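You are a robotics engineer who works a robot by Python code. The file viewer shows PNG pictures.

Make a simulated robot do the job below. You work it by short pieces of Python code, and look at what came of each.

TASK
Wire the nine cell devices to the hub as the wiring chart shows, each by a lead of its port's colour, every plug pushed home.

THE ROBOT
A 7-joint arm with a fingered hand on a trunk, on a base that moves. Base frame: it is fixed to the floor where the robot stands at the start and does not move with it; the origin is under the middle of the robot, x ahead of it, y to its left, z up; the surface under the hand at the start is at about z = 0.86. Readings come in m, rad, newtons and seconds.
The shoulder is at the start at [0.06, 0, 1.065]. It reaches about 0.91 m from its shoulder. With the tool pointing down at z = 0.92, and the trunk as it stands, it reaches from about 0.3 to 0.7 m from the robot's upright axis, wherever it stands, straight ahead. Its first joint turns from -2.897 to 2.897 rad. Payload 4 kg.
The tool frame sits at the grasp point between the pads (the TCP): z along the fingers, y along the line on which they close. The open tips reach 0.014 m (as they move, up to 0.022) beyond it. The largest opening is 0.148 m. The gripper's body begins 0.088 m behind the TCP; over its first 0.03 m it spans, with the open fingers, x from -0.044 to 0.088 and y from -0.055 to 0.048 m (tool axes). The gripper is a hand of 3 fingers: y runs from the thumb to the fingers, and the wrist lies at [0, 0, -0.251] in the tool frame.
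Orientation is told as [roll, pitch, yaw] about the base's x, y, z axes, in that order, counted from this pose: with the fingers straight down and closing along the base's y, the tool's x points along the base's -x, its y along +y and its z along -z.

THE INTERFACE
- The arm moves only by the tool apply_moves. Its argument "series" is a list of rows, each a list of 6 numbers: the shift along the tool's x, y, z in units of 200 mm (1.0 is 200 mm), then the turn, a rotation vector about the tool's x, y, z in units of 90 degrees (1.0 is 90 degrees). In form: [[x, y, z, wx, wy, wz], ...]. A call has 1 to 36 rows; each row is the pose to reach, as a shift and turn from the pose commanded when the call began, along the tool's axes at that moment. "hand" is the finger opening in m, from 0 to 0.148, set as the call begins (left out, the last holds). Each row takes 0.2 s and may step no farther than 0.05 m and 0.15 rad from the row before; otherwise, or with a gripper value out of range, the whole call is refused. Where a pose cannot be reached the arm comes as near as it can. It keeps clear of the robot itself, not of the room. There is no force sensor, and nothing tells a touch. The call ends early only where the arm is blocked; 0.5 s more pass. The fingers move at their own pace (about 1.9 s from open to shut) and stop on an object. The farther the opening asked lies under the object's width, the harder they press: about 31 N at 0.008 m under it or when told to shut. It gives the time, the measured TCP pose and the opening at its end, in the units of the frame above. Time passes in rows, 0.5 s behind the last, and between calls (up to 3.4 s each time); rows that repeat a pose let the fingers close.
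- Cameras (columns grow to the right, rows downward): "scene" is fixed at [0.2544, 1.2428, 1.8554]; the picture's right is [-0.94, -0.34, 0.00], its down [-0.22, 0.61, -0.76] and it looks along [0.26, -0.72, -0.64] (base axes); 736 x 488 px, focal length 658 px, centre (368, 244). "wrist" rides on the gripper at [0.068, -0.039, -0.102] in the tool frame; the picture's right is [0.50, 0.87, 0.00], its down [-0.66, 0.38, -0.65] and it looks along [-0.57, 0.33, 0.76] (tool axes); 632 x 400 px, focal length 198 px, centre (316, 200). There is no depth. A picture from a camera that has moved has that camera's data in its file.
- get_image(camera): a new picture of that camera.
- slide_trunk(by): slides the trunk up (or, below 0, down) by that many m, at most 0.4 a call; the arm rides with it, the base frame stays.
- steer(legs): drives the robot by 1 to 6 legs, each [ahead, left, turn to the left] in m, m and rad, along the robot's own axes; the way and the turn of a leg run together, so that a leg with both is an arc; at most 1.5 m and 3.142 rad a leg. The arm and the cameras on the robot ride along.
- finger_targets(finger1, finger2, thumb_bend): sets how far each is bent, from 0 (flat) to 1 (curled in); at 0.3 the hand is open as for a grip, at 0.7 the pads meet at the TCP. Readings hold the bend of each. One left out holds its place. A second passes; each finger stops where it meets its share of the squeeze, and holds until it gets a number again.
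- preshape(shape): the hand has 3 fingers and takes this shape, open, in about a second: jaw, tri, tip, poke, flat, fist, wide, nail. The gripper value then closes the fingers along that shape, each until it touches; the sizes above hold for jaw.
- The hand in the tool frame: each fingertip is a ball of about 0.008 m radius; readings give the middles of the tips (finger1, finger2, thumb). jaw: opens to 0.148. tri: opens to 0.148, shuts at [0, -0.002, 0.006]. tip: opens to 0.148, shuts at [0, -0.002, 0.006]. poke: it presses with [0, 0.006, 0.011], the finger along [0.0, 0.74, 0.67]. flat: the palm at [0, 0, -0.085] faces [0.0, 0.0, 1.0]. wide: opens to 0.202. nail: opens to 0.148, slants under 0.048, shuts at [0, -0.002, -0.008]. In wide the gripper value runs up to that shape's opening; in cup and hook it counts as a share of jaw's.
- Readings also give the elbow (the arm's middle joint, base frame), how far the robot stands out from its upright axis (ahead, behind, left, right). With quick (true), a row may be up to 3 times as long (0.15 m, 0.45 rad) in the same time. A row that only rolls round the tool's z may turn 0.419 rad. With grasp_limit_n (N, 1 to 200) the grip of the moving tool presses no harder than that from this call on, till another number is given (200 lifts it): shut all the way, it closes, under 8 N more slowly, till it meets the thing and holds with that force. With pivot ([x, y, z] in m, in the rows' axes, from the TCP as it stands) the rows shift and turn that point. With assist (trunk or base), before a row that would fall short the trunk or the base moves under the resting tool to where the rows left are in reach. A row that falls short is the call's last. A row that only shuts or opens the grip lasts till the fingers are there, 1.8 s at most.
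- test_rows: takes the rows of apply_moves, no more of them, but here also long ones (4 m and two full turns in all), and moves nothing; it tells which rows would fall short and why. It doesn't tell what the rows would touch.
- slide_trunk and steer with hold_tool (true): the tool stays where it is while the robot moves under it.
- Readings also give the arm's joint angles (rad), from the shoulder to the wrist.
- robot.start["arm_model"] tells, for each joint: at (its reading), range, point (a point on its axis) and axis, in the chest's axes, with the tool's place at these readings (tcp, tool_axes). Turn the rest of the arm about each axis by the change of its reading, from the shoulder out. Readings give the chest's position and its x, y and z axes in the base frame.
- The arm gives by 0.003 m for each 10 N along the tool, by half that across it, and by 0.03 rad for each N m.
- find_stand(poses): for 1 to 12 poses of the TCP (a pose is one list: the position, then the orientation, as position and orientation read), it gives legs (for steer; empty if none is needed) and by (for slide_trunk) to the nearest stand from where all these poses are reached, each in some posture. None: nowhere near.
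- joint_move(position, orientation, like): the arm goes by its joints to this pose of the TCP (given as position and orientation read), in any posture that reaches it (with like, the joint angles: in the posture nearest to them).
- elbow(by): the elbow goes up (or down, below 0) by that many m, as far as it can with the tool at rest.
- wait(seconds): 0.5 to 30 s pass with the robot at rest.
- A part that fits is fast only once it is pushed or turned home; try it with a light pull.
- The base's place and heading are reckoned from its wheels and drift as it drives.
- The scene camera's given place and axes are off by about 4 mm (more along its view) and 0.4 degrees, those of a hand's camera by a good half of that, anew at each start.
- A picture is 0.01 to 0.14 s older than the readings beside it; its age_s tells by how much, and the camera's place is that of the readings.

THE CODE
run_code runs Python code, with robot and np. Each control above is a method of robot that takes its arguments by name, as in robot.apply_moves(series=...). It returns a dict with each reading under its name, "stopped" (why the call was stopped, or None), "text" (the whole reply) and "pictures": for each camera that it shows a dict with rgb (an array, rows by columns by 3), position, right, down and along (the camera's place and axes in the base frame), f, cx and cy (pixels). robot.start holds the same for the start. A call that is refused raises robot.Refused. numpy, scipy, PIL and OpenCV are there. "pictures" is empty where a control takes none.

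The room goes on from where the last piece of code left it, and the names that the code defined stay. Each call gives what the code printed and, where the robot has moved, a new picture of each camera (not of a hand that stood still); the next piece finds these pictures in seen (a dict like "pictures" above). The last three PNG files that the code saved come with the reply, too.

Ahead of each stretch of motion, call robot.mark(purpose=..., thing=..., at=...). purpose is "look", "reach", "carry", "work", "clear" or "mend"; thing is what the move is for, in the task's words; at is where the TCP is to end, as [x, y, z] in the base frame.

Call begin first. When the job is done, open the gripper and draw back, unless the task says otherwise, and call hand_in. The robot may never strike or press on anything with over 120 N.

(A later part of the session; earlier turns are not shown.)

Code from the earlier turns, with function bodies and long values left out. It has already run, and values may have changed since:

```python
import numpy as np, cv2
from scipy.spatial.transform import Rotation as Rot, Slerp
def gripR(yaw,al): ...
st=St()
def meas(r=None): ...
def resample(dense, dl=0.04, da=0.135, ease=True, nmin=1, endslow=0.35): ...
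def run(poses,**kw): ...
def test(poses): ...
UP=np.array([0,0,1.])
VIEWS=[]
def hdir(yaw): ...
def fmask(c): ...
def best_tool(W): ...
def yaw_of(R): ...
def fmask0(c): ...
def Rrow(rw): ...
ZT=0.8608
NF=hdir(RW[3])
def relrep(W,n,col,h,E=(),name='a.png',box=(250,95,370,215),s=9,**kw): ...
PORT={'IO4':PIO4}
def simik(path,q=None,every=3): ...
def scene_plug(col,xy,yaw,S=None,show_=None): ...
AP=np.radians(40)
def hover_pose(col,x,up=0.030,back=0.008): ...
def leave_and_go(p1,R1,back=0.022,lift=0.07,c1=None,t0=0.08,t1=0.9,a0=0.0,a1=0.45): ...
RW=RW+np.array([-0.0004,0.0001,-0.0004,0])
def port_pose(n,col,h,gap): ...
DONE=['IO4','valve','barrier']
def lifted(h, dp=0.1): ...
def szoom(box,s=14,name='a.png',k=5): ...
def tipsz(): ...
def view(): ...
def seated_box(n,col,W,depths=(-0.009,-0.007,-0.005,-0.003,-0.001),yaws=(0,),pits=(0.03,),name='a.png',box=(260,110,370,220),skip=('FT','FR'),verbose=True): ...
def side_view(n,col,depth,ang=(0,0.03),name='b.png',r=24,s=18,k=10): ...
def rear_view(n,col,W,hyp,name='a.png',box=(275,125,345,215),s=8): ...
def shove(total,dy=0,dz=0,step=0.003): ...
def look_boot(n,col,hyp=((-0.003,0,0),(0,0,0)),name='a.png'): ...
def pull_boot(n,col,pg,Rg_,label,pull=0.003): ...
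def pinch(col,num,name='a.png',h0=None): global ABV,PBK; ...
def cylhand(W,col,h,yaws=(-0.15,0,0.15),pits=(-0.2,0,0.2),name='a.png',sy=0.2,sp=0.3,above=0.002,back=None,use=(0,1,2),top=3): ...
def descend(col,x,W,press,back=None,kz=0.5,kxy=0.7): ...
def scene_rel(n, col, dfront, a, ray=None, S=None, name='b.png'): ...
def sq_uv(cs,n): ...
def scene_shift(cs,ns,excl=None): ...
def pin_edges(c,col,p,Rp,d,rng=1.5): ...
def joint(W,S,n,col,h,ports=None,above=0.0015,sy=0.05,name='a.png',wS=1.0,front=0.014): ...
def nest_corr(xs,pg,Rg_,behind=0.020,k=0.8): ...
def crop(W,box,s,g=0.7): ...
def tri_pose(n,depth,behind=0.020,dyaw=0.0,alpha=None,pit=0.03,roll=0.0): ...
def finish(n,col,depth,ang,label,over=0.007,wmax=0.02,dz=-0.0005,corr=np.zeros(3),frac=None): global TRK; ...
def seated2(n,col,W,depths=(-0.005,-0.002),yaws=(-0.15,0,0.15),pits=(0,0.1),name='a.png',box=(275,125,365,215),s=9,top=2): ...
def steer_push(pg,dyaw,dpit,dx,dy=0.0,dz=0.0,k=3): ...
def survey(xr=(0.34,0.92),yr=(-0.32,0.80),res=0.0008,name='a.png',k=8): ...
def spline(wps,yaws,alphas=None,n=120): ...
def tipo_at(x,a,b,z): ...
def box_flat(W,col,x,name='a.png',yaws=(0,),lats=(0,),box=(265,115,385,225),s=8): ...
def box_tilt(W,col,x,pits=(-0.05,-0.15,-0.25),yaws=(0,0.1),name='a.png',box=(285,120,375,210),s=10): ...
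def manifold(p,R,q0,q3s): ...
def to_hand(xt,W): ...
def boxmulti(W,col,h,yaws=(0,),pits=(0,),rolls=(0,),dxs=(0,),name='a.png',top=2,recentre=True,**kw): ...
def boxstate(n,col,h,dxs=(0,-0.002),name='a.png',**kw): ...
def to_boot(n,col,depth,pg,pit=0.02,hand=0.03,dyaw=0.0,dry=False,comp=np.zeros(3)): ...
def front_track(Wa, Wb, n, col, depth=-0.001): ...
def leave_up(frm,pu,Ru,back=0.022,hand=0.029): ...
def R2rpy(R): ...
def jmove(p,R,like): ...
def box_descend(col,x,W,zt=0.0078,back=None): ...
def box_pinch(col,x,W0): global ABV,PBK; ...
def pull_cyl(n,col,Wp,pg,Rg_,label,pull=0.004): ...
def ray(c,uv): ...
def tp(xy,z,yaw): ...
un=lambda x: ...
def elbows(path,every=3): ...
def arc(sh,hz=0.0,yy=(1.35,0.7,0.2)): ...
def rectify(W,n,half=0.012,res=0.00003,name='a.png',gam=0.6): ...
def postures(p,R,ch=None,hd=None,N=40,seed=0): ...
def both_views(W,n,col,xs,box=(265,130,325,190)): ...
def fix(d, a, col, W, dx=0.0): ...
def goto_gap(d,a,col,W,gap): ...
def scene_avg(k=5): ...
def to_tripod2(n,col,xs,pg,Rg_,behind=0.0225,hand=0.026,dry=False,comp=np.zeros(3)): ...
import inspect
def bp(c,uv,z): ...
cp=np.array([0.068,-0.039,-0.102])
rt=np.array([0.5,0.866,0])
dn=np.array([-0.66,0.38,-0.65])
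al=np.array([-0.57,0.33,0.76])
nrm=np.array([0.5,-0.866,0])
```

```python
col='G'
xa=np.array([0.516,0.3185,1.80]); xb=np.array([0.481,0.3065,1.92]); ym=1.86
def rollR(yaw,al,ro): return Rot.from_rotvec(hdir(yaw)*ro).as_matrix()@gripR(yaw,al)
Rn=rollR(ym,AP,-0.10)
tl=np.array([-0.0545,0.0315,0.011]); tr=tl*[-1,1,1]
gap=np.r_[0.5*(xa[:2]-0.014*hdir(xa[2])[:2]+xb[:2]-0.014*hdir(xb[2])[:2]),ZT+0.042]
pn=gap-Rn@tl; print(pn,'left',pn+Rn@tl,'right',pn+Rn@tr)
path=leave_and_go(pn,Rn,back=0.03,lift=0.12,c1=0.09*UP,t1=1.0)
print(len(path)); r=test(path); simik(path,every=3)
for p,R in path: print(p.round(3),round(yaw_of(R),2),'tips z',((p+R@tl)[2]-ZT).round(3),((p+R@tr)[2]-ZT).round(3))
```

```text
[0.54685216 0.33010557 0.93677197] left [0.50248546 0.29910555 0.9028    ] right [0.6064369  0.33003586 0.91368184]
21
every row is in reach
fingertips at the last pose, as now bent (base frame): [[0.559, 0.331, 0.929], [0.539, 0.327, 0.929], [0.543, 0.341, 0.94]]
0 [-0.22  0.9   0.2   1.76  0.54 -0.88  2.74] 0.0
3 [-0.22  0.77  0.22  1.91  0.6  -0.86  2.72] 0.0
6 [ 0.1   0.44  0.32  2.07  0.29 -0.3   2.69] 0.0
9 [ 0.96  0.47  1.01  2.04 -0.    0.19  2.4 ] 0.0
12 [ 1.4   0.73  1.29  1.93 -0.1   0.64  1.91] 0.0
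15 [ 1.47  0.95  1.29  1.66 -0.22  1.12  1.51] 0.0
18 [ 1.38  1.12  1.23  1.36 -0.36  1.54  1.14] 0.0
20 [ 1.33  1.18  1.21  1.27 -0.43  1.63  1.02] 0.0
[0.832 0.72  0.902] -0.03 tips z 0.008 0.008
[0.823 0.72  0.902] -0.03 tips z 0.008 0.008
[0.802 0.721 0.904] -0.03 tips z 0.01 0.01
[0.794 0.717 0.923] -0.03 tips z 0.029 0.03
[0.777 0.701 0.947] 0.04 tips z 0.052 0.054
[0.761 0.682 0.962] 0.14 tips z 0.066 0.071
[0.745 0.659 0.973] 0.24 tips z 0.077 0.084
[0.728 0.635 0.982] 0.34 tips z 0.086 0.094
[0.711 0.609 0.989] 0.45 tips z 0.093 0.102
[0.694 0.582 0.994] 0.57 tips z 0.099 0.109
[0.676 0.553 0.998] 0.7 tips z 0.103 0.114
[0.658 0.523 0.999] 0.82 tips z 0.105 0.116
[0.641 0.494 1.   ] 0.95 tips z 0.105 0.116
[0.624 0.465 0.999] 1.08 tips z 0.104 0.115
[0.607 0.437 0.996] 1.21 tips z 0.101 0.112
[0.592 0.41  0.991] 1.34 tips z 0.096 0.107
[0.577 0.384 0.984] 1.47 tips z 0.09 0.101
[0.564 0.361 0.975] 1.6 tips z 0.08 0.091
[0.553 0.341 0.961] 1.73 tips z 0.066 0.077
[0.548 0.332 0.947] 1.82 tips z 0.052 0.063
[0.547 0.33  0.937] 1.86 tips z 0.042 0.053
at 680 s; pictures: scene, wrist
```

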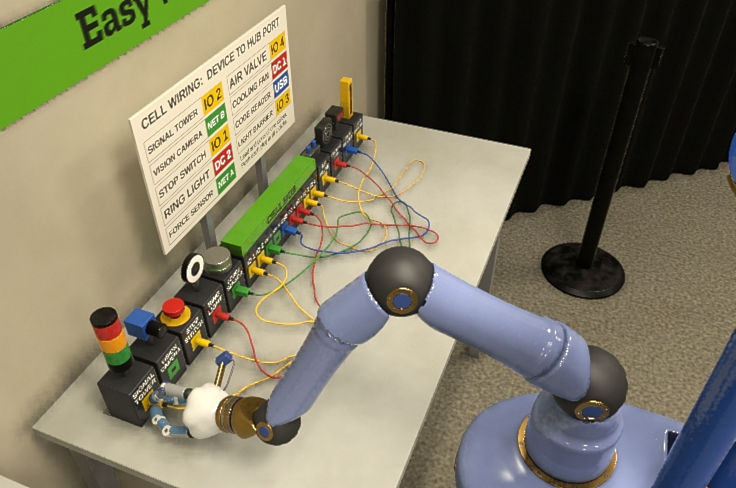

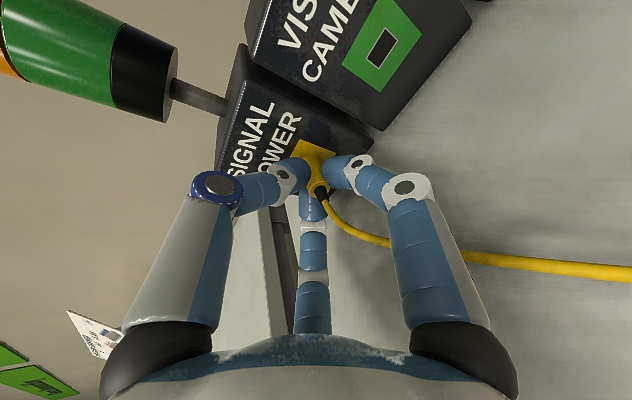

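```python
robot.mark(purpose='clear',thing='plug in the signal tower port',at=path[4][0].tolist())
run(path[:5],hand=0.029)
Wt=view()
robot.mark(purpose='reach',thing='the two plugs of the last green lead (to part them)',at=pn.tolist())
run(path[5:],hand=0.11)
W=view(); print(st.last['fingertips'],st.last['bend'])
_=side_view('tower','Y',0.0,ang=(0,0),name='b.png')
_=seated2('tower','Y',Wt,depths=(-0.004,-0.002,0),yaws=(-0.05,0.05),pits=(-0.03,0.05),name=None)
S=survey(xr=(0.38,0.92),yr=(-0.10,0.80),res=0.00065)
```

```text
t 682.1 rows 5 err mm [-2.3 -2.2 -2.5] rad [-0.  0.  0.] q [-0.147, 0.63, 0.234, 1.995, 0.564, -0.682, 2.672] 
t 685.8 rows 16 err mm [ 0.1 -1.1 -0.4] rad [ 0.004 -0.003 -0.003] q [1.326, 1.182, 1.199, 1.278, -0.419, 1.623, 1.014] 
[[0.0536, 0.0307, 0.0059], [-0.0556, 0.0306, 0.0059], [0.0005, -0.0624, 0.0055]] [0.4, 0.4, 0.42]
tower front 0.2 yaw,pitch [0.03 0.02] sd 0.8 [0.042 0.06 ] n 44 score 38.2
tower front 0.2 yaw,pitch [0.03  0.022] sd 0.8 [0.043 0.061] n 44 score 38.2
at 686 s; pictures: scene, wrist, b.png, a.png
```

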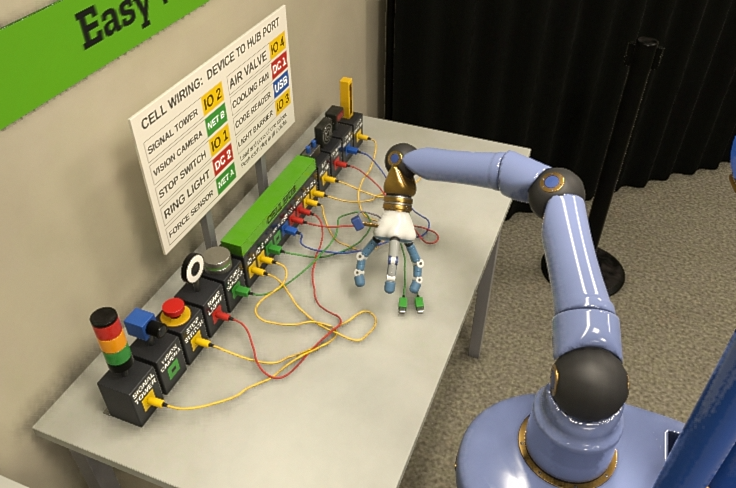

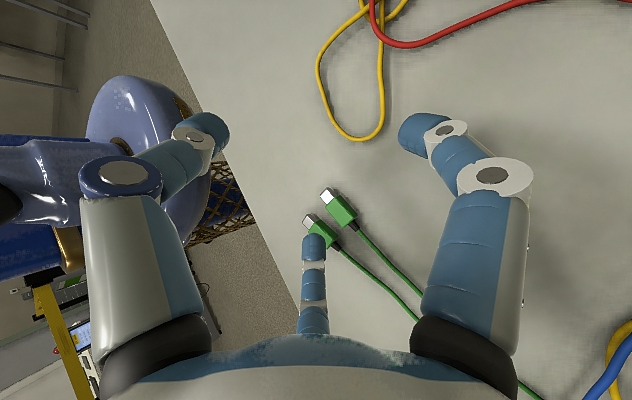

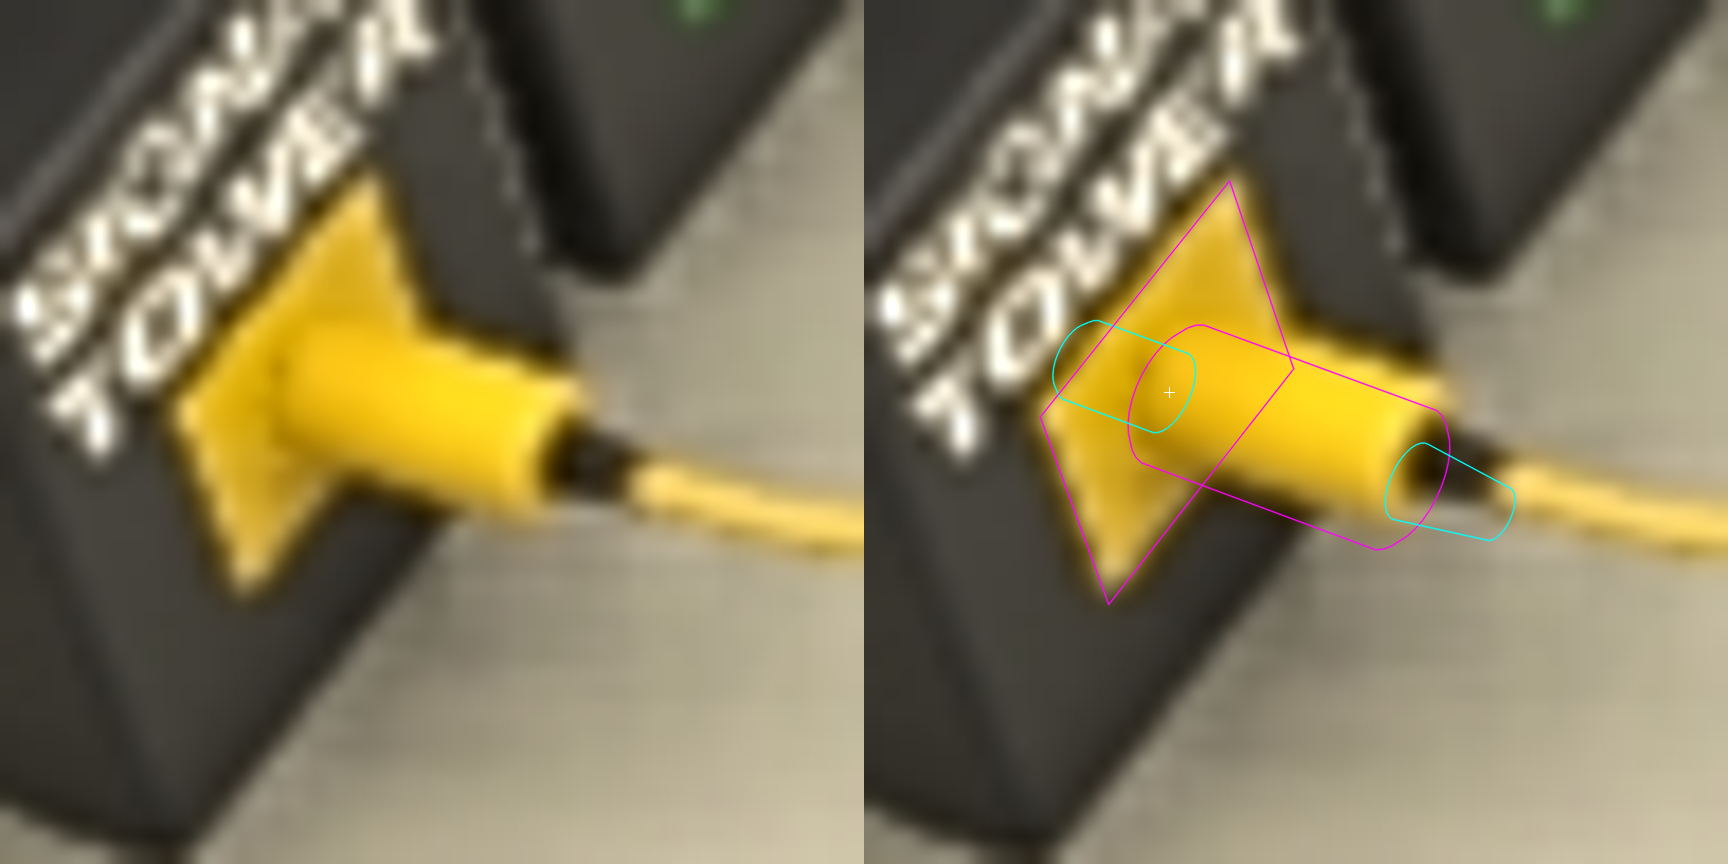

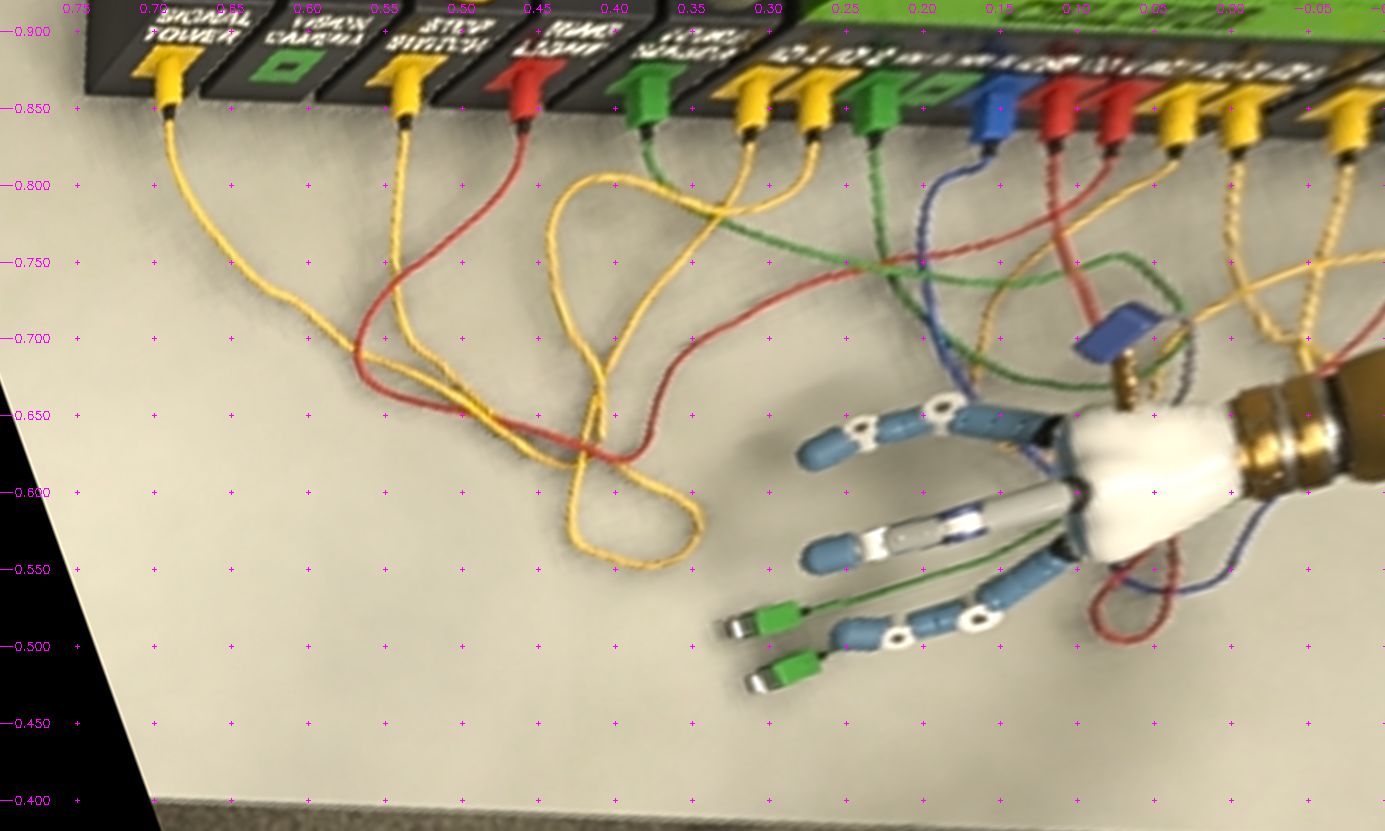

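```python
off=np.array([0.003,0.0055,0])
sa=scene_plug(col,[0.513,0.312],1.80,S=S)+off; sb=scene_plug(col,[0.479,0.300],1.92,S=S)+off
xa=box_flat(W,col,sa,name='a.png',yaws=(-0.05,0,0.05),lats=(-0.002,0,0.002),box=(285,170,385,270),s=8)
xb=box_flat(W,col,sb,name='b.png',yaws=(-0.05,0,0.05),lats=(-0.002,0,0.002),box=(285,170,385,270),s=8)
print(sa,sb)
for s_ in (0,0.014,0.027):
    pa=xa[:2]-s_*hdir(xa[2])[:2]; pb=xb[:2]-s_*hdir(xb[2])[:2]; print(s_,round((pb-pa)@hdir(1.86+np.pi/2)[:2],4),round((pb-pa)@hdir(1.86)[:2],4))
pb_,Rb_=best_tool(W); print((pb_+np.array(st.last['fingertips'])@Rb_.T).round(4),(pb_-st.p).round(4))
```

```text
scene plug [0.5125 0.3171 1.8185] 0.149
scene plug [0.4796 0.3044 1.9172] 0.154
flat [0.5167 0.3197 1.8018] score 49.4 n 84 rms 0.38
flat [0.4822 0.3067 1.9638] score 43.2 n 65 rms 0.35
[0.51546901 0.32264338 1.81854144] [0.48261231 0.30991063 1.91718585]
0 0.0368 -0.0027
0.014 0.0345 -0.0026
0.027 0.0324 -0.0026
[[0.6054 0.3264 0.9179]
 [0.5012 0.2959 0.9067]
 [0.5289 0.3778 0.9725]] [-0.0005 -0.0006 -0.0002]
at 686 s; pictures: a.png, b.png
```

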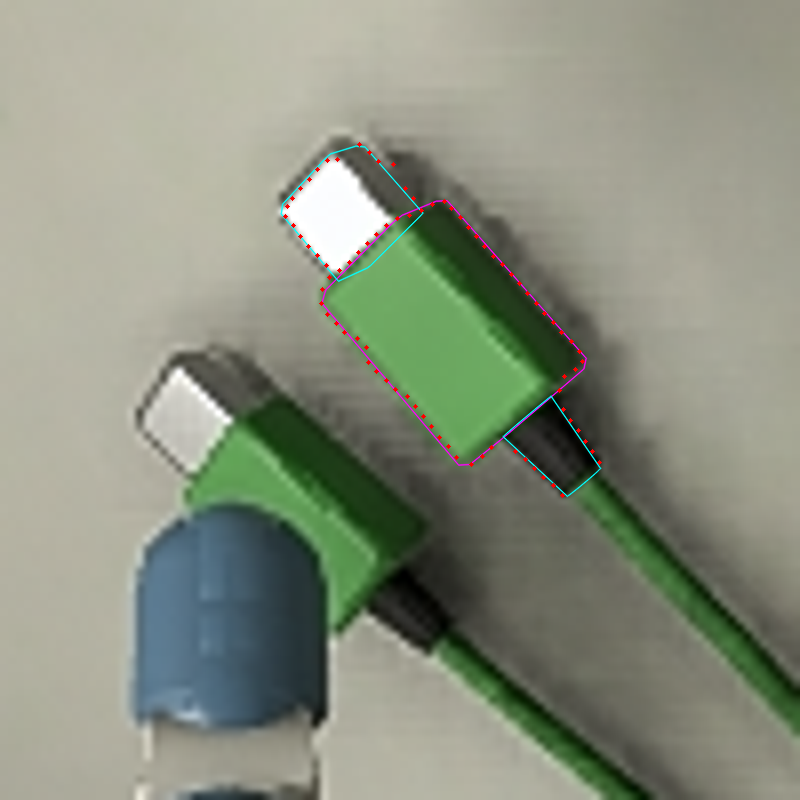

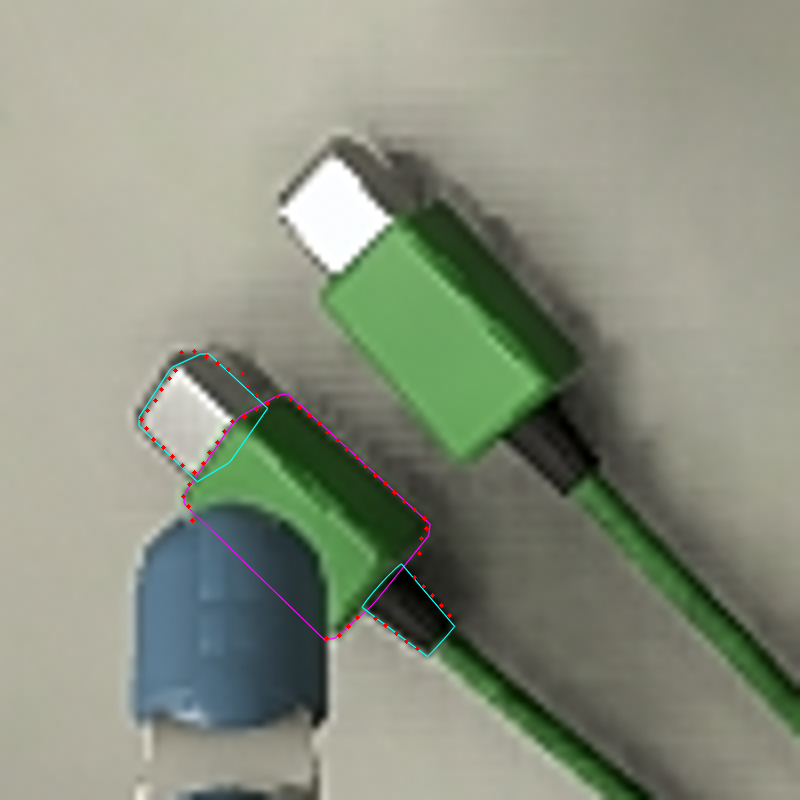

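```python
tl=np.array(st.last['fingertips'][1]); lag=(pb_-st.p)*0.7
pa=xa[:2]-0.0135*hdir(xa[2])[:2]; pb=xb[:2]-0.011*hdir(xb[2])[:2]
g=np.r_[0.5*(pa+pb),ZT+0.0115]; lf=hdir(1.90+np.pi/2); g=g+0.0004*lf
P=lambda v:(v-Rn@tl-lag,Rn)
path=[P(g+0.020*UP),P(g+0.009*UP),P(g+0.002*UP),P(g+0.0015*lf),P(g+0.008*lf),P(g+0.017*lf),P(g+0.024*lf),P(g+0.027*lf+0.001*UP)]
r=test(path)
if 'every row is in reach' in r['text']:
    robot.mark(purpose='work',thing='slide one green plug aside to make room for the pinch',at=path[-1][0].tolist())
    run(path)
    W=view()
    xa=box_flat(W,col,xa,name='a.png',yaws=(-0.05,0,0.05),lats=(-0.002,0,0.002),box=(270,130,400,270),s=6)
    S=survey(xr=(0.38,0.70),yr=(0.10,0.50),res=0.0004,name='b.png')
```

```text
every row is in reach
fingertips at the last pose, as now bent (base frame): [[0.582, 0.324, 0.884], [0.478, 0.293, 0.873], [0.505, 0.375, 0.938]]
t 687.7 rows 8 err mm [-0.2 -0.1 -0.6] rad [ 0.003 -0.002 -0.005] q [1.395, 1.204, 1.176, 1.381, -0.454, 1.55, 0.984] 
flat [0.5165 0.3202 1.8   ] score 63.9 n 104 rms 0.36
at 688 s; pictures: scene, wrist, a.png, b.png
```

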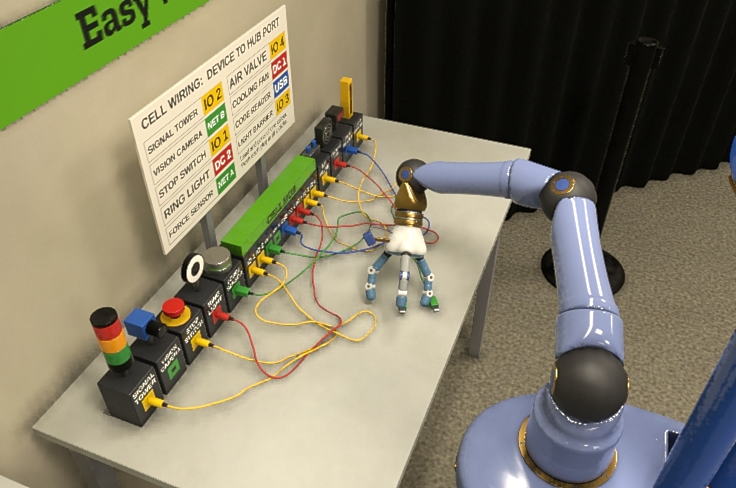

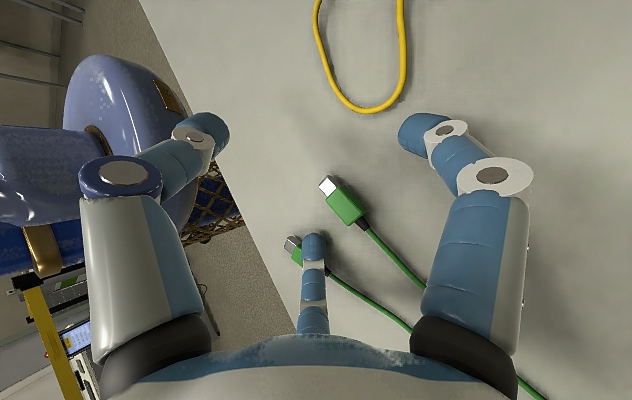

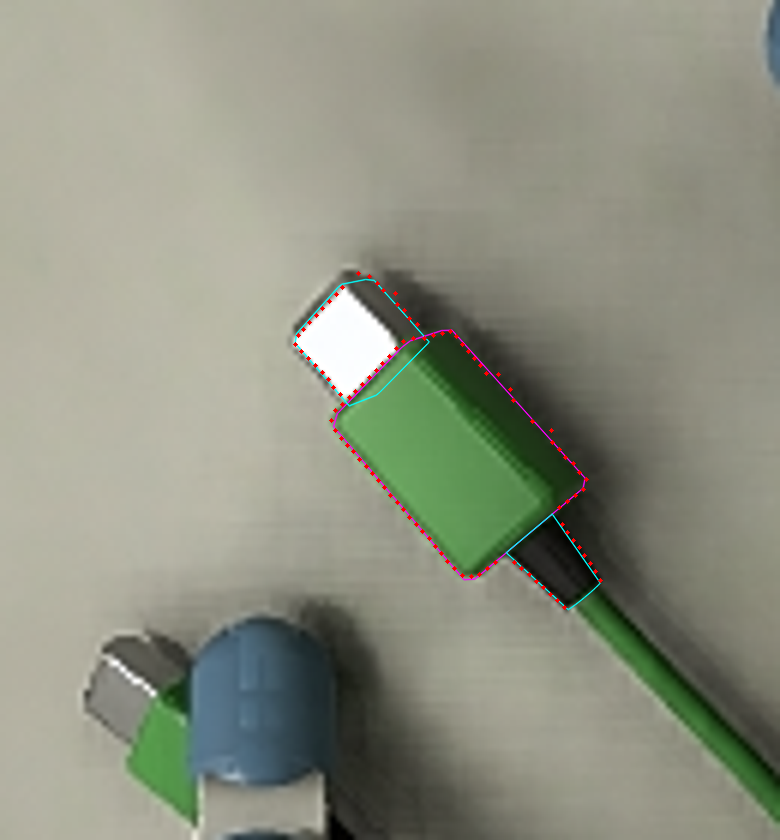

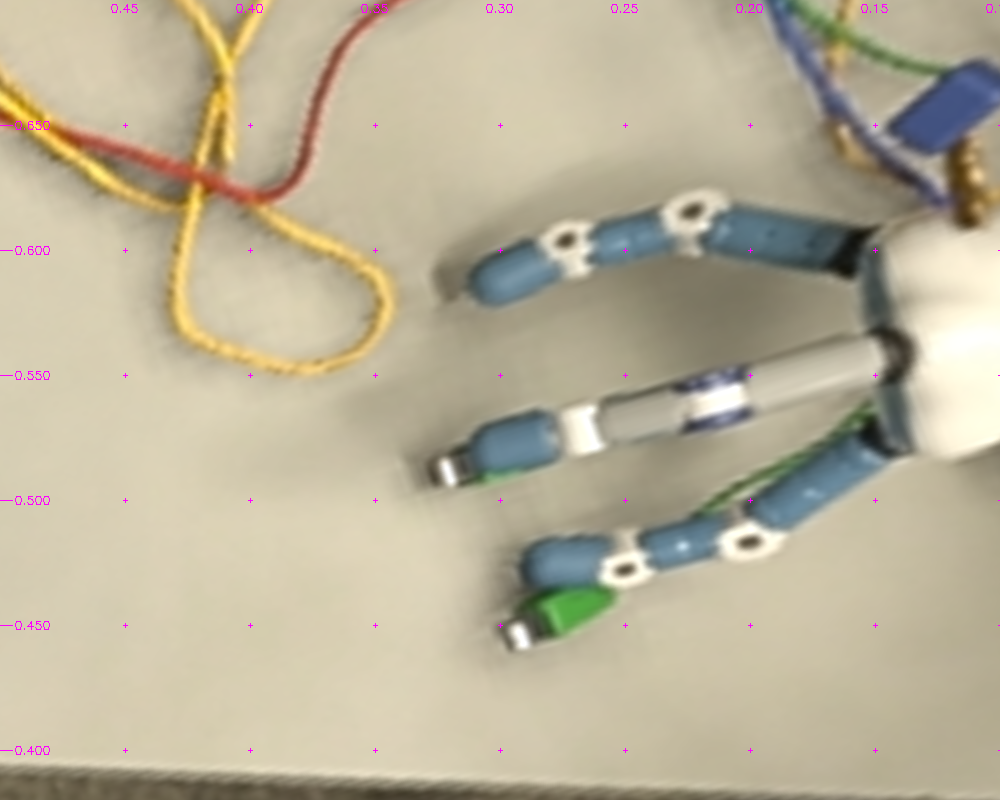

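```python
x=xa.copy(); p1,R1=hover_pose(col,x,up=0.022,back=0.004); print(st.p,p1)
sl=Slerp([0,1],Rot.from_matrix([st.R,R1]))
pu=st.p+0.018*UP-0.002*lf
path=[(st.p+0.010*UP-0.002*lf,st.R),(pu,sl(0.3).as_matrix()),(0.6*pu+0.4*p1+0.002*UP,sl(0.6).as_matrix()),(0.3*pu+0.7*p1+0.002*UP,sl(0.85).as_matrix()),(0.1*pu+0.9*p1+0.001*UP,R1),(p1,R1)]
r=test(path)
if 'every row is in reach' in r['text']:
    robot.mark(purpose='reach',thing='green lead plug for hub port NET B',at=p1.tolist())
    run(path,hand=0.029); st.last=robot.finger_targets(thumb_bend=1.0); tipsz()
    W=view(); x=box_flat(W,col,x,name='a.png',yaws=(-0.05,0,0.05),lats=(-0.001,0.001),box=(250,110,400,270),s=6)
    S=survey(xr=(0.38,0.70),yr=(0.10,0.50),res=0.0004,name='b.png')
```

```text
[0.52266063 0.32702666 0.9030912 ] [0.52152958 0.29888516 0.90246693]
every row is in reach
fingertips at the last pose, as now bent (base frame): [[0.579, 0.292, 0.878], [0.473, 0.267, 0.878], [0.51, 0.349, 0.938]]
t 689.5 rows 6 err mm [-0.5 -0.1 -0.8] rad [ 0.004 -0.002 -0.001] q [1.346, 1.223, 1.134, 1.244, -0.471, 1.651, 1.03] 
tips [[-2.7, -6.6, -2.6], [-3.8, 8.1, -2.5]] above table [38.4 38.5] [0.72, 0.71, 1.0]
flat [0.5168 0.32   1.7763] score 34.4 n 53 rms 0.42
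at 691 s; pictures: scene, wrist, a.png, b.png
```

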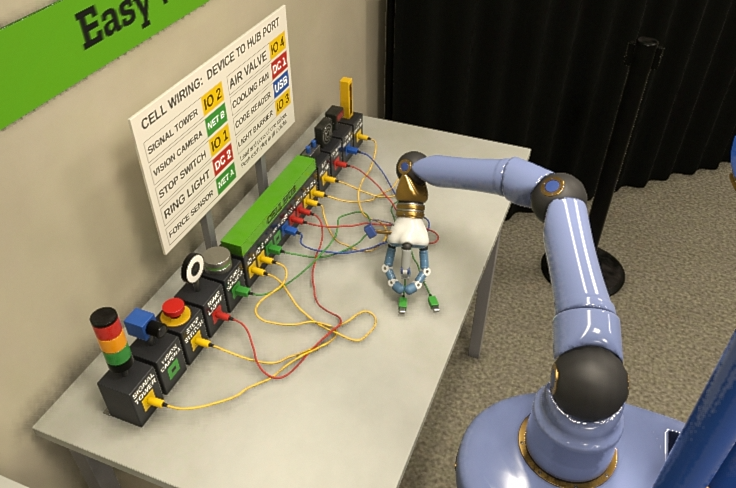

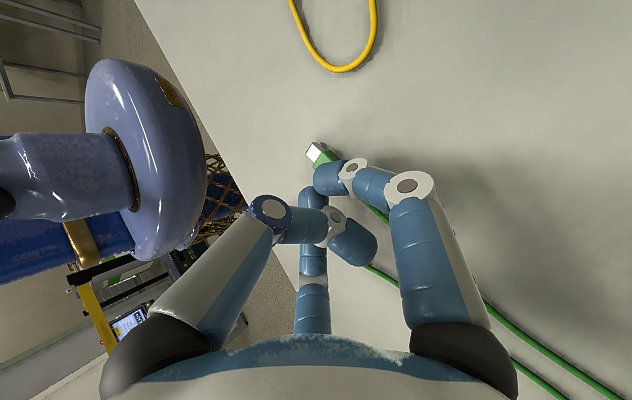

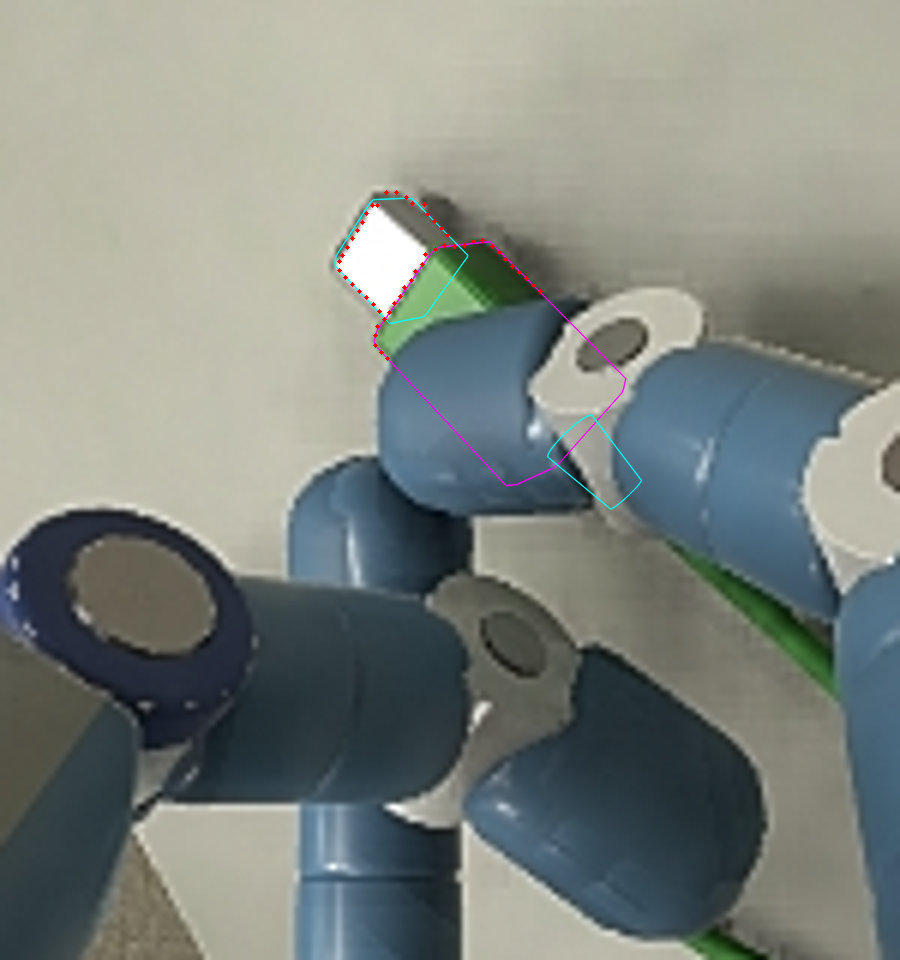

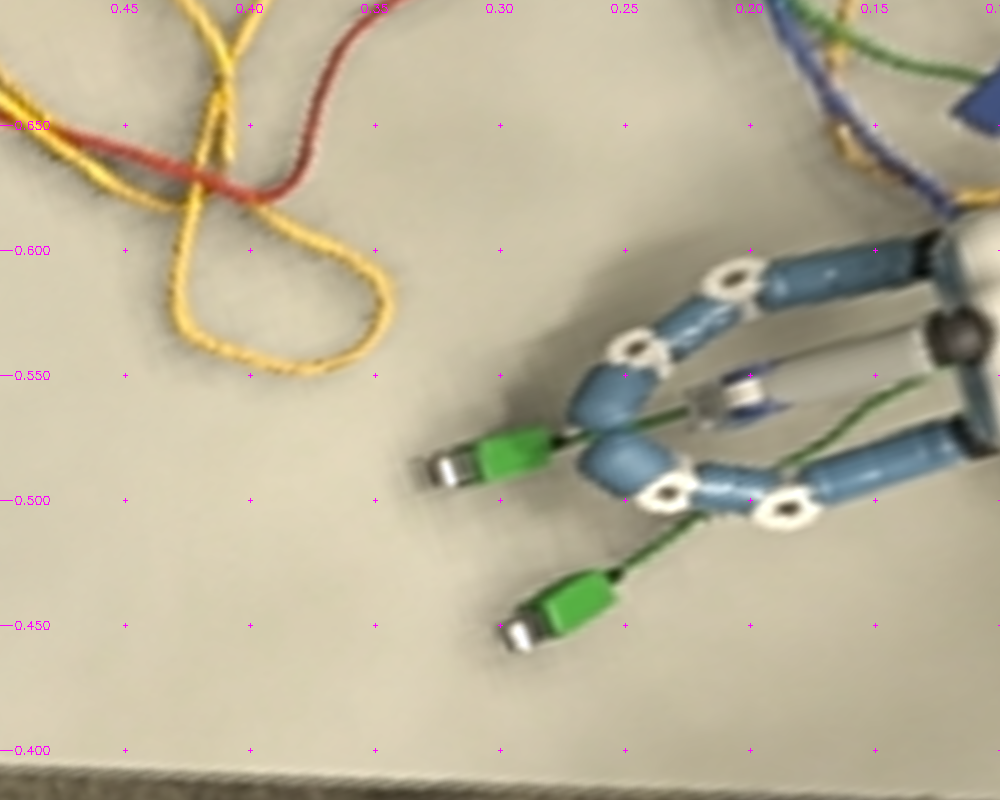

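```python
st.last=robot.finger_targets(finger1=0.632,finger2=0.632); tipsz()
x=np.array([0.5166,0.3201,1.797])
W=view()
if abs(st.last['bend'][0]-0.632)<0.02 and abs(st.last['bend'][1]-0.632)<0.02:
    robot.mark(purpose='reach',thing='green lead plug for hub port NET B',at=[0.521,0.303,ZT+0.019])
    W,x,q=box_descend(col,x,W,zt=0.0072)
```

```text
tips [[-3.9, -17.6, -10.7], [-4.2, 18.1, -10.9]] above table [30.3 30. ] [0.63, 0.63, 1.0]
t 693.4 rows 4 err mm [-0.5  0.8  1.3] rad [ 0.004 -0.002  0.002] q [1.339, 1.248, 1.108, 1.265, -0.483, 1.604, 1.021] 
tips [[-3.9, -17.6, -10.7], [-4.2, 18.1, -10.9]] above table [9.4 9.1] [0.63, 0.64, 1.0]
flat [0.5155 0.3206 1.7966] score 64.9 n 109 rms 0.43
tips in plug frame [[-21.4, -19.2, 9.0], [-21.8, 16.5, 8.7]] hand z 19.8 cmd 18.9
at 693 s; pictures: scene, wrist, a.png
```

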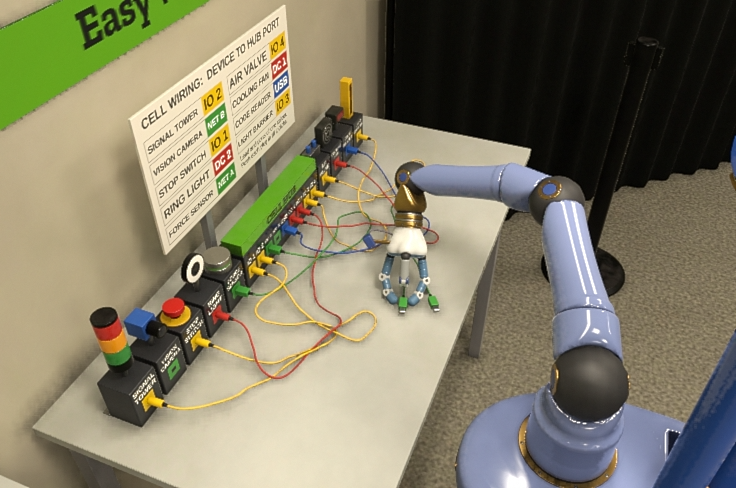

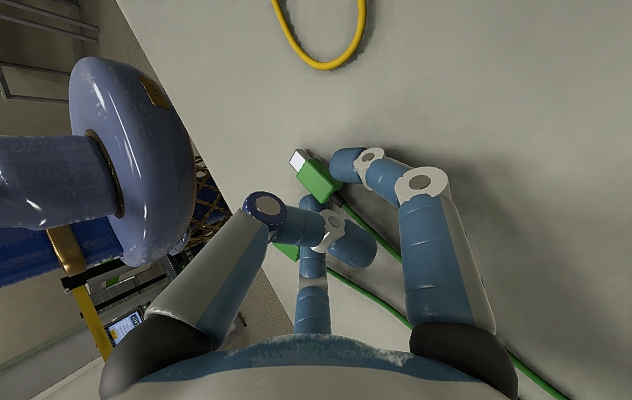

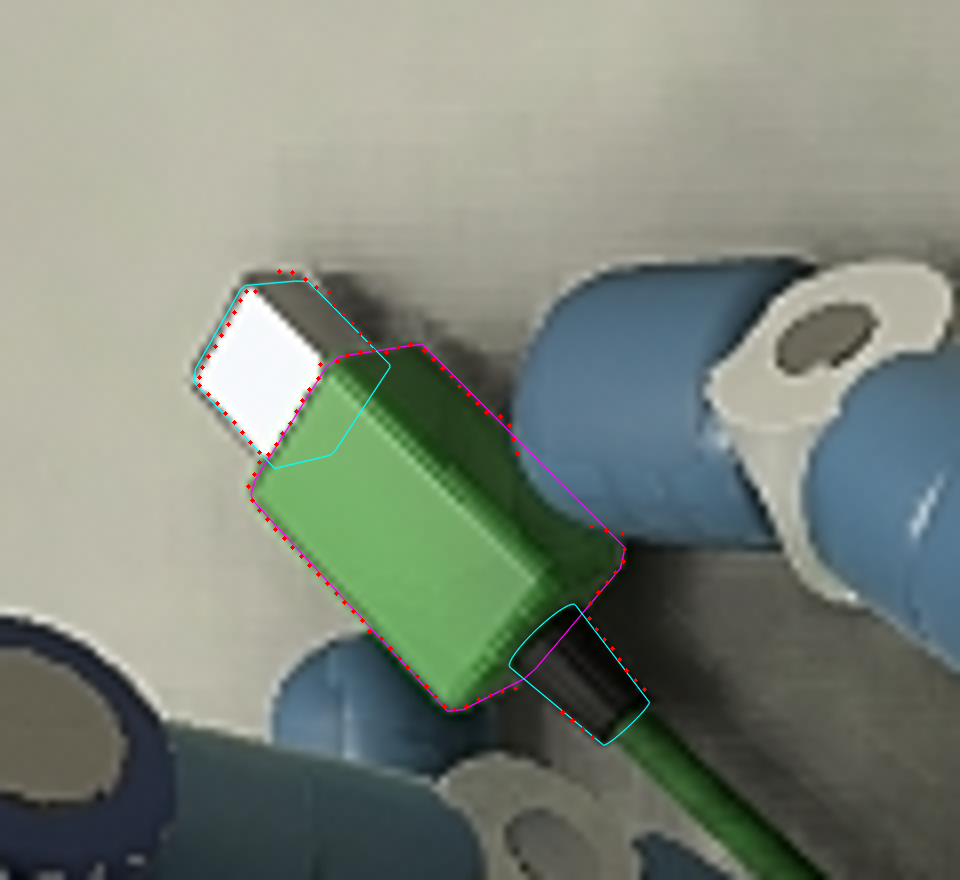

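```python
for i in range(174,181):
    V=VIEWS[i]; r=V['read']; p,R=meas(r); tz=(p+np.array(r['fingertips'])[:2]@R.T)[:,2]-ZT
    print(i,round(r['t'],1),r['bend'],'tips z',(tz*1e3).round(1),'cmd z',round((V['cmd'][0][2]-ZT)*1e3,1),'read z',round((p[2]-ZT)*1e3,1))
hh=np.array([0.018,0,-0.009,0,0,0])
for i in (178,179,180):
    try: boxmulti(VIEWS[i],'G',hh,(0,),(0,0.1),dxs=(0,0.003),name=None,top=1)
    except Exception as e: print(i,e)
```

```text
174 341.9 [0.69, 0.7, 0.7] tips z [40.2 41.8] cmd z 44.8 read z 46.0
175 350.4 [0.62, 0.62, 1.0] tips z [40.7 40.9] cmd z 53.7 read z 52.4
176 351.7 [0.62, 0.63, 1.0] tips z [8.  8.4] cmd z 20.0 read z 19.9
177 352.8 [0.66, 0.66, 1.0] tips z [10.7 11.5] cmd z 20.0 read z 19.5
178 357.9 [0.66, 0.66, 1.0] tips z [103.6 104.2] cmd z 109.2 read z 112.3
179 360.2 [0.66, 0.66, 1.0] tips z [87.2 87.7] cmd z 94.2 read z 95.8
180 363.4 [0.66, 0.66, 1.0] tips z [42.5 43.2] cmd z 51.9 read z 51.2
in hand 131.3 173 [ 20.2  -0.2 -10.5] [0.001 0.03  0.012] sd [0.3 0.4 0.8] [0.008 0.012 0.018] pinch [-21.1  -0.4   2.8]
in hand 94.0 149 [ 20.2   0.4 -12.1] [ 0.041 -0.05  -0.043] sd [0.3 0.4 0.8] [0.01  0.015 0.023] pinch [-21.3  -0.3   2.6]
in hand 128.5 174 [ 19.9  -0.1 -10.8] [ 0.04  -0.009  0.   ] sd [0.3 0.4 0.7] [0.007 0.011 0.015] pinch [-20.9   0.3   2.3]
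at 693 s; pictures: none, as the robot has not moved
```

```python
run([(st.p-0.0018*UP+0.0008*hdir(x[2]+np.pi/2),st.R)]); tipsz()
W=view(); x=box_flat(W,col,x,None)
h=box_pinch(col,x,W)
```

```text
t 694.1 rows 1 err mm [0.3 1.  3.1] rad [ 0.004 -0.002  0.002] q [1.339, 1.248, 1.107, 1.264, -0.482, 1.604, 1.021] 
tips [[-3.9, -17.6, -10.7], [-5.7, 18.8, -10.6]] above table [9.4 9.4] [0.63, 0.63, 1.0]
flat [0.5155 0.3206 1.796 ] score 62.6 n 109 rms 0.46
tips [[-1.0, -14.3, -9.0], [-0.7, 13.7, -4.8]] above table [ 6.8 11. ] [0.65, 0.68, 1.0]
in hand 126.1 163 [20.3  0.5 -9.9] [0.035 0.008 0.163] sd [0.4 0.5 0.9] [0.009 0.015 0.017] pinch [-21.1   0.5   3.2]
in hand 123.5 160 [ 20.3   0.5 -10. ] [0.032 0.011 0.162] sd [0.4 0.5 0.9] [0.009 0.015 0.017] pinch [-21.1   0.4   3.3]
at 695 s; pictures: scene, wrist, a.png
```

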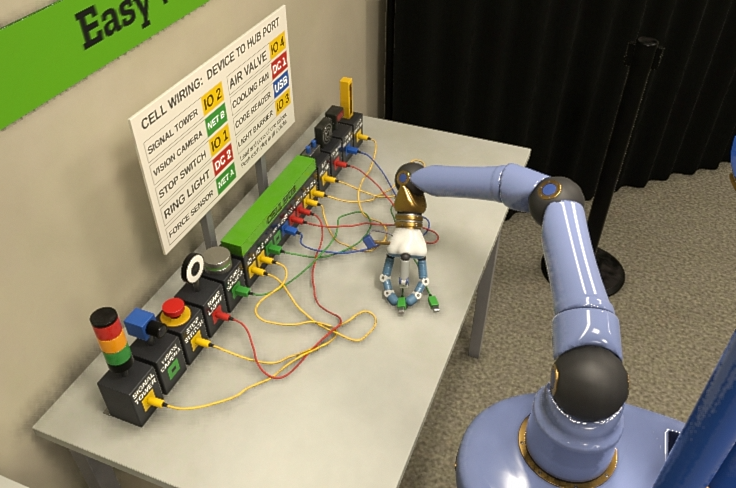

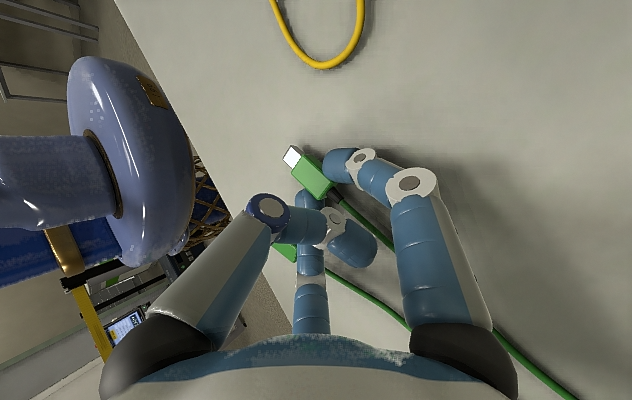

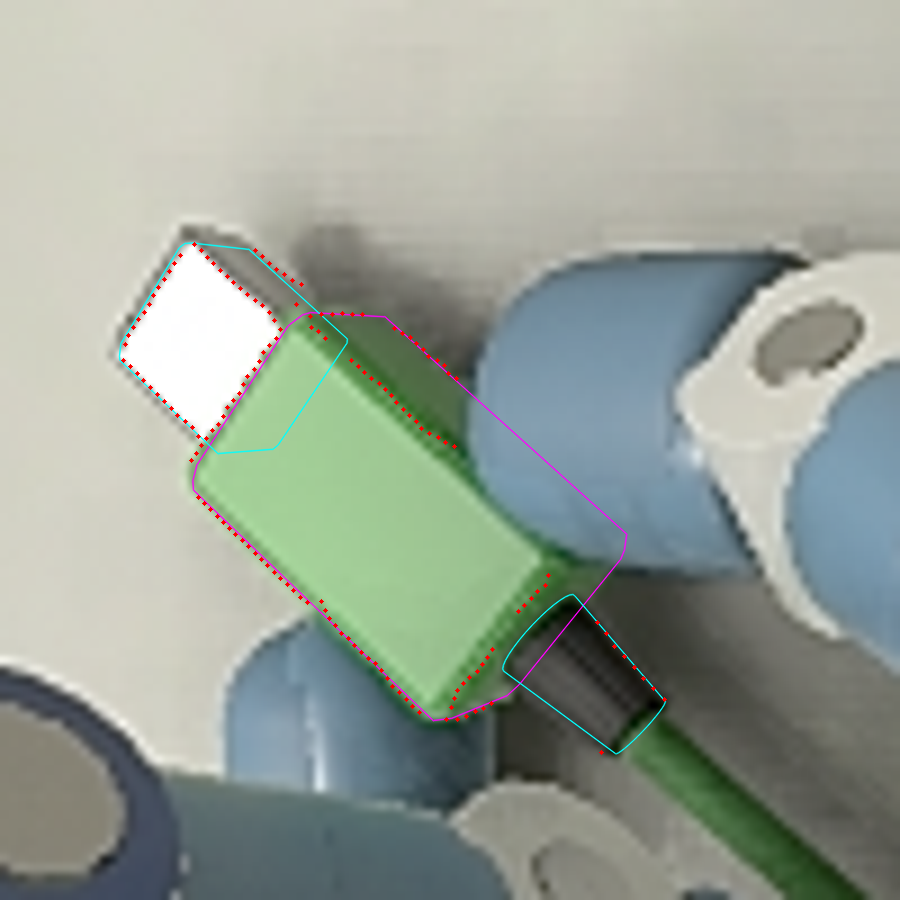

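```python
n='NETB'
p1,R1=port_pose(n,col,lifted(h,0.0),0.022); p1=p1+0.012*UP; print(p1,yaw_of(R1))
wps=[st.p+np.array([0.002,0.008,0.03]),np.array([0.60,0.365,ZT+0.075]),np.array([0.71,0.36,ZT+0.085]),np.array([0.765,0.285,ZT+0.082]),p1]
yaws=[1.76,1.38,0.88,0.33,yaw_of(R1)]
path=resample(spline(wps,yaws,[None,None,R1,R1,R1]),dl=0.032,endslow=0.3)
print(len(path)); r=test(path+[(p1+0.03*NF-0.012*UP,R1)]); simik(path,every=3)
for p,R in path: print(p.round(3),round(yaw_of(R),2))
```

```text
[0.78936999 0.23972467 0.92327447] -0.06941299944565098
17
every row is in reach
fingertips at the last pose, as now bent (base frame): [[0.817, 0.222, 0.905], [0.819, 0.251, 0.904], [0.774, 0.244, 0.924]]
0 [ 1.35  1.22  1.12  1.29 -0.46  1.61  1.04] 0.0
3 [ 1.35  1.11  1.16  1.42 -0.31  1.35  1.37] 0.0
6 [ 1.29  1.04  1.14  1.5  -0.27  0.96  1.65] 0.0
9 [ 1.19  0.95  1.    1.49 -0.26  0.66  1.95] 0.0
12 [ 1.03  0.87  0.76  1.44 -0.24  0.46  2.3 ] 0.0
15 [ 0.76  0.83  0.4   1.38 -0.22  0.33  2.71] 0.0
16 [ 0.73  0.83  0.35  1.36 -0.21  0.32  2.76] 0.0
[0.519 0.305 0.895] 1.78
[0.532 0.32  0.917] 1.71
[0.554 0.339 0.927] 1.59
[0.58  0.356 0.933] 1.46
[0.608 0.368 0.937] 1.35
[0.639 0.375 0.94 ] 1.23
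[0.667 0.375 0.943] 1.1
[0.693 0.369 0.945] 0.98
[0.714 0.357 0.946] 0.85
[0.732 0.341 0.947] 0.72
[0.745 0.322 0.947] 0.59
[0.756 0.303 0.946] 0.46
[0.765 0.284 0.943] 0.33
[0.774 0.268 0.938] 0.19
[0.782 0.253 0.931] 0.06
[0.787 0.244 0.926] -0.03
[0.789 0.24  0.923] -0.07
at 695 s; pictures: scene, wrist
```

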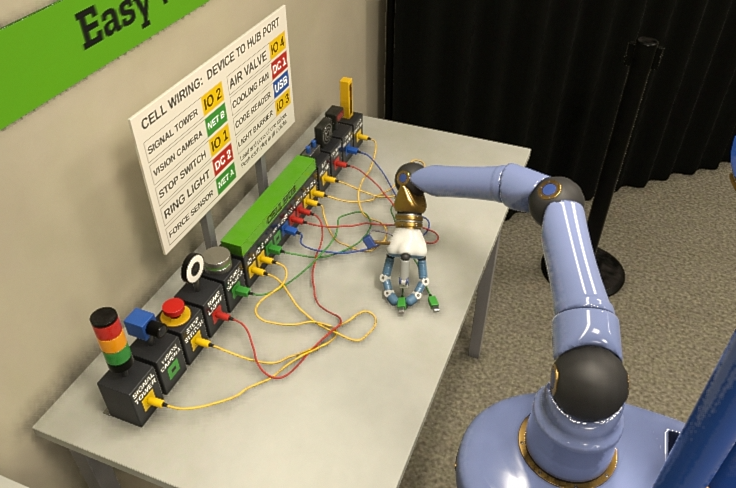

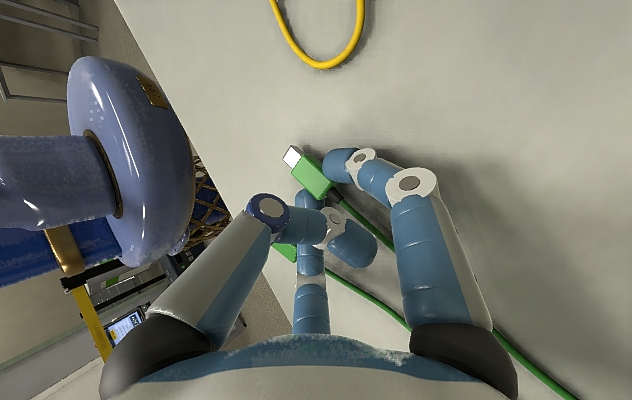

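```python
robot.mark(purpose='carry',thing='green lead plug to hub port NET B',at=p1.tolist())
run(path); tipsz()
W=view(); h,E=boxmulti(W,col,h,yaws=(0,0.1),pits=(-0.1,0,0.1),rolls=(0,-0.1),name=None,top=3)
d,a,xp=relrep(W,n,col,h,E,verbose=False,box=(240,80,400,240),s=6)
_=szoom((240,190,360,290),s=9,name='b.png')
```

```text
t 699.1 rows 17 err mm [ 0.3 -1.4 -1.1] rad [ 0.001 -0.002 -0.003] q [0.73, 0.831, 0.347, 1.368, -0.211, 0.316, 2.758] 
tips [[-1.0, -14.3, -9.0], [-0.3, 12.8, -5.6]] above table [54.8 53.8] [0.65, 0.68, 1.0]
in hand 125.9 174 [19.5 -0.8 -7.5] [0.038 0.01  0.169] sd [0.3 0.4 0.7] [0.009 0.014 0.015] pinch [-20.1   0.9   0.3]
in hand 125.0 177 [19.4 -0.8 -7.5] [0.043 0.005 0.169] sd [0.3 0.4 0.8] [0.009 0.014 0.015] pinch [-20.1   1.    0.1]
in hand 124.5 177 [19.2 -1.1 -7. ] [0.036 0.016 0.165] sd [0.5 0.5 0.9] [0.009 0.016 0.016] pinch [-19.8   1.1  -0.2]
tip vs hole mm (in,left,up) [-23.13  -2.78  15.16] body front [-35.13  -2.77  15.07] yaw,pitch,roll [-0.001  0.008  0.006]
at 699 s; pictures: scene, wrist, a.png, b.png
```

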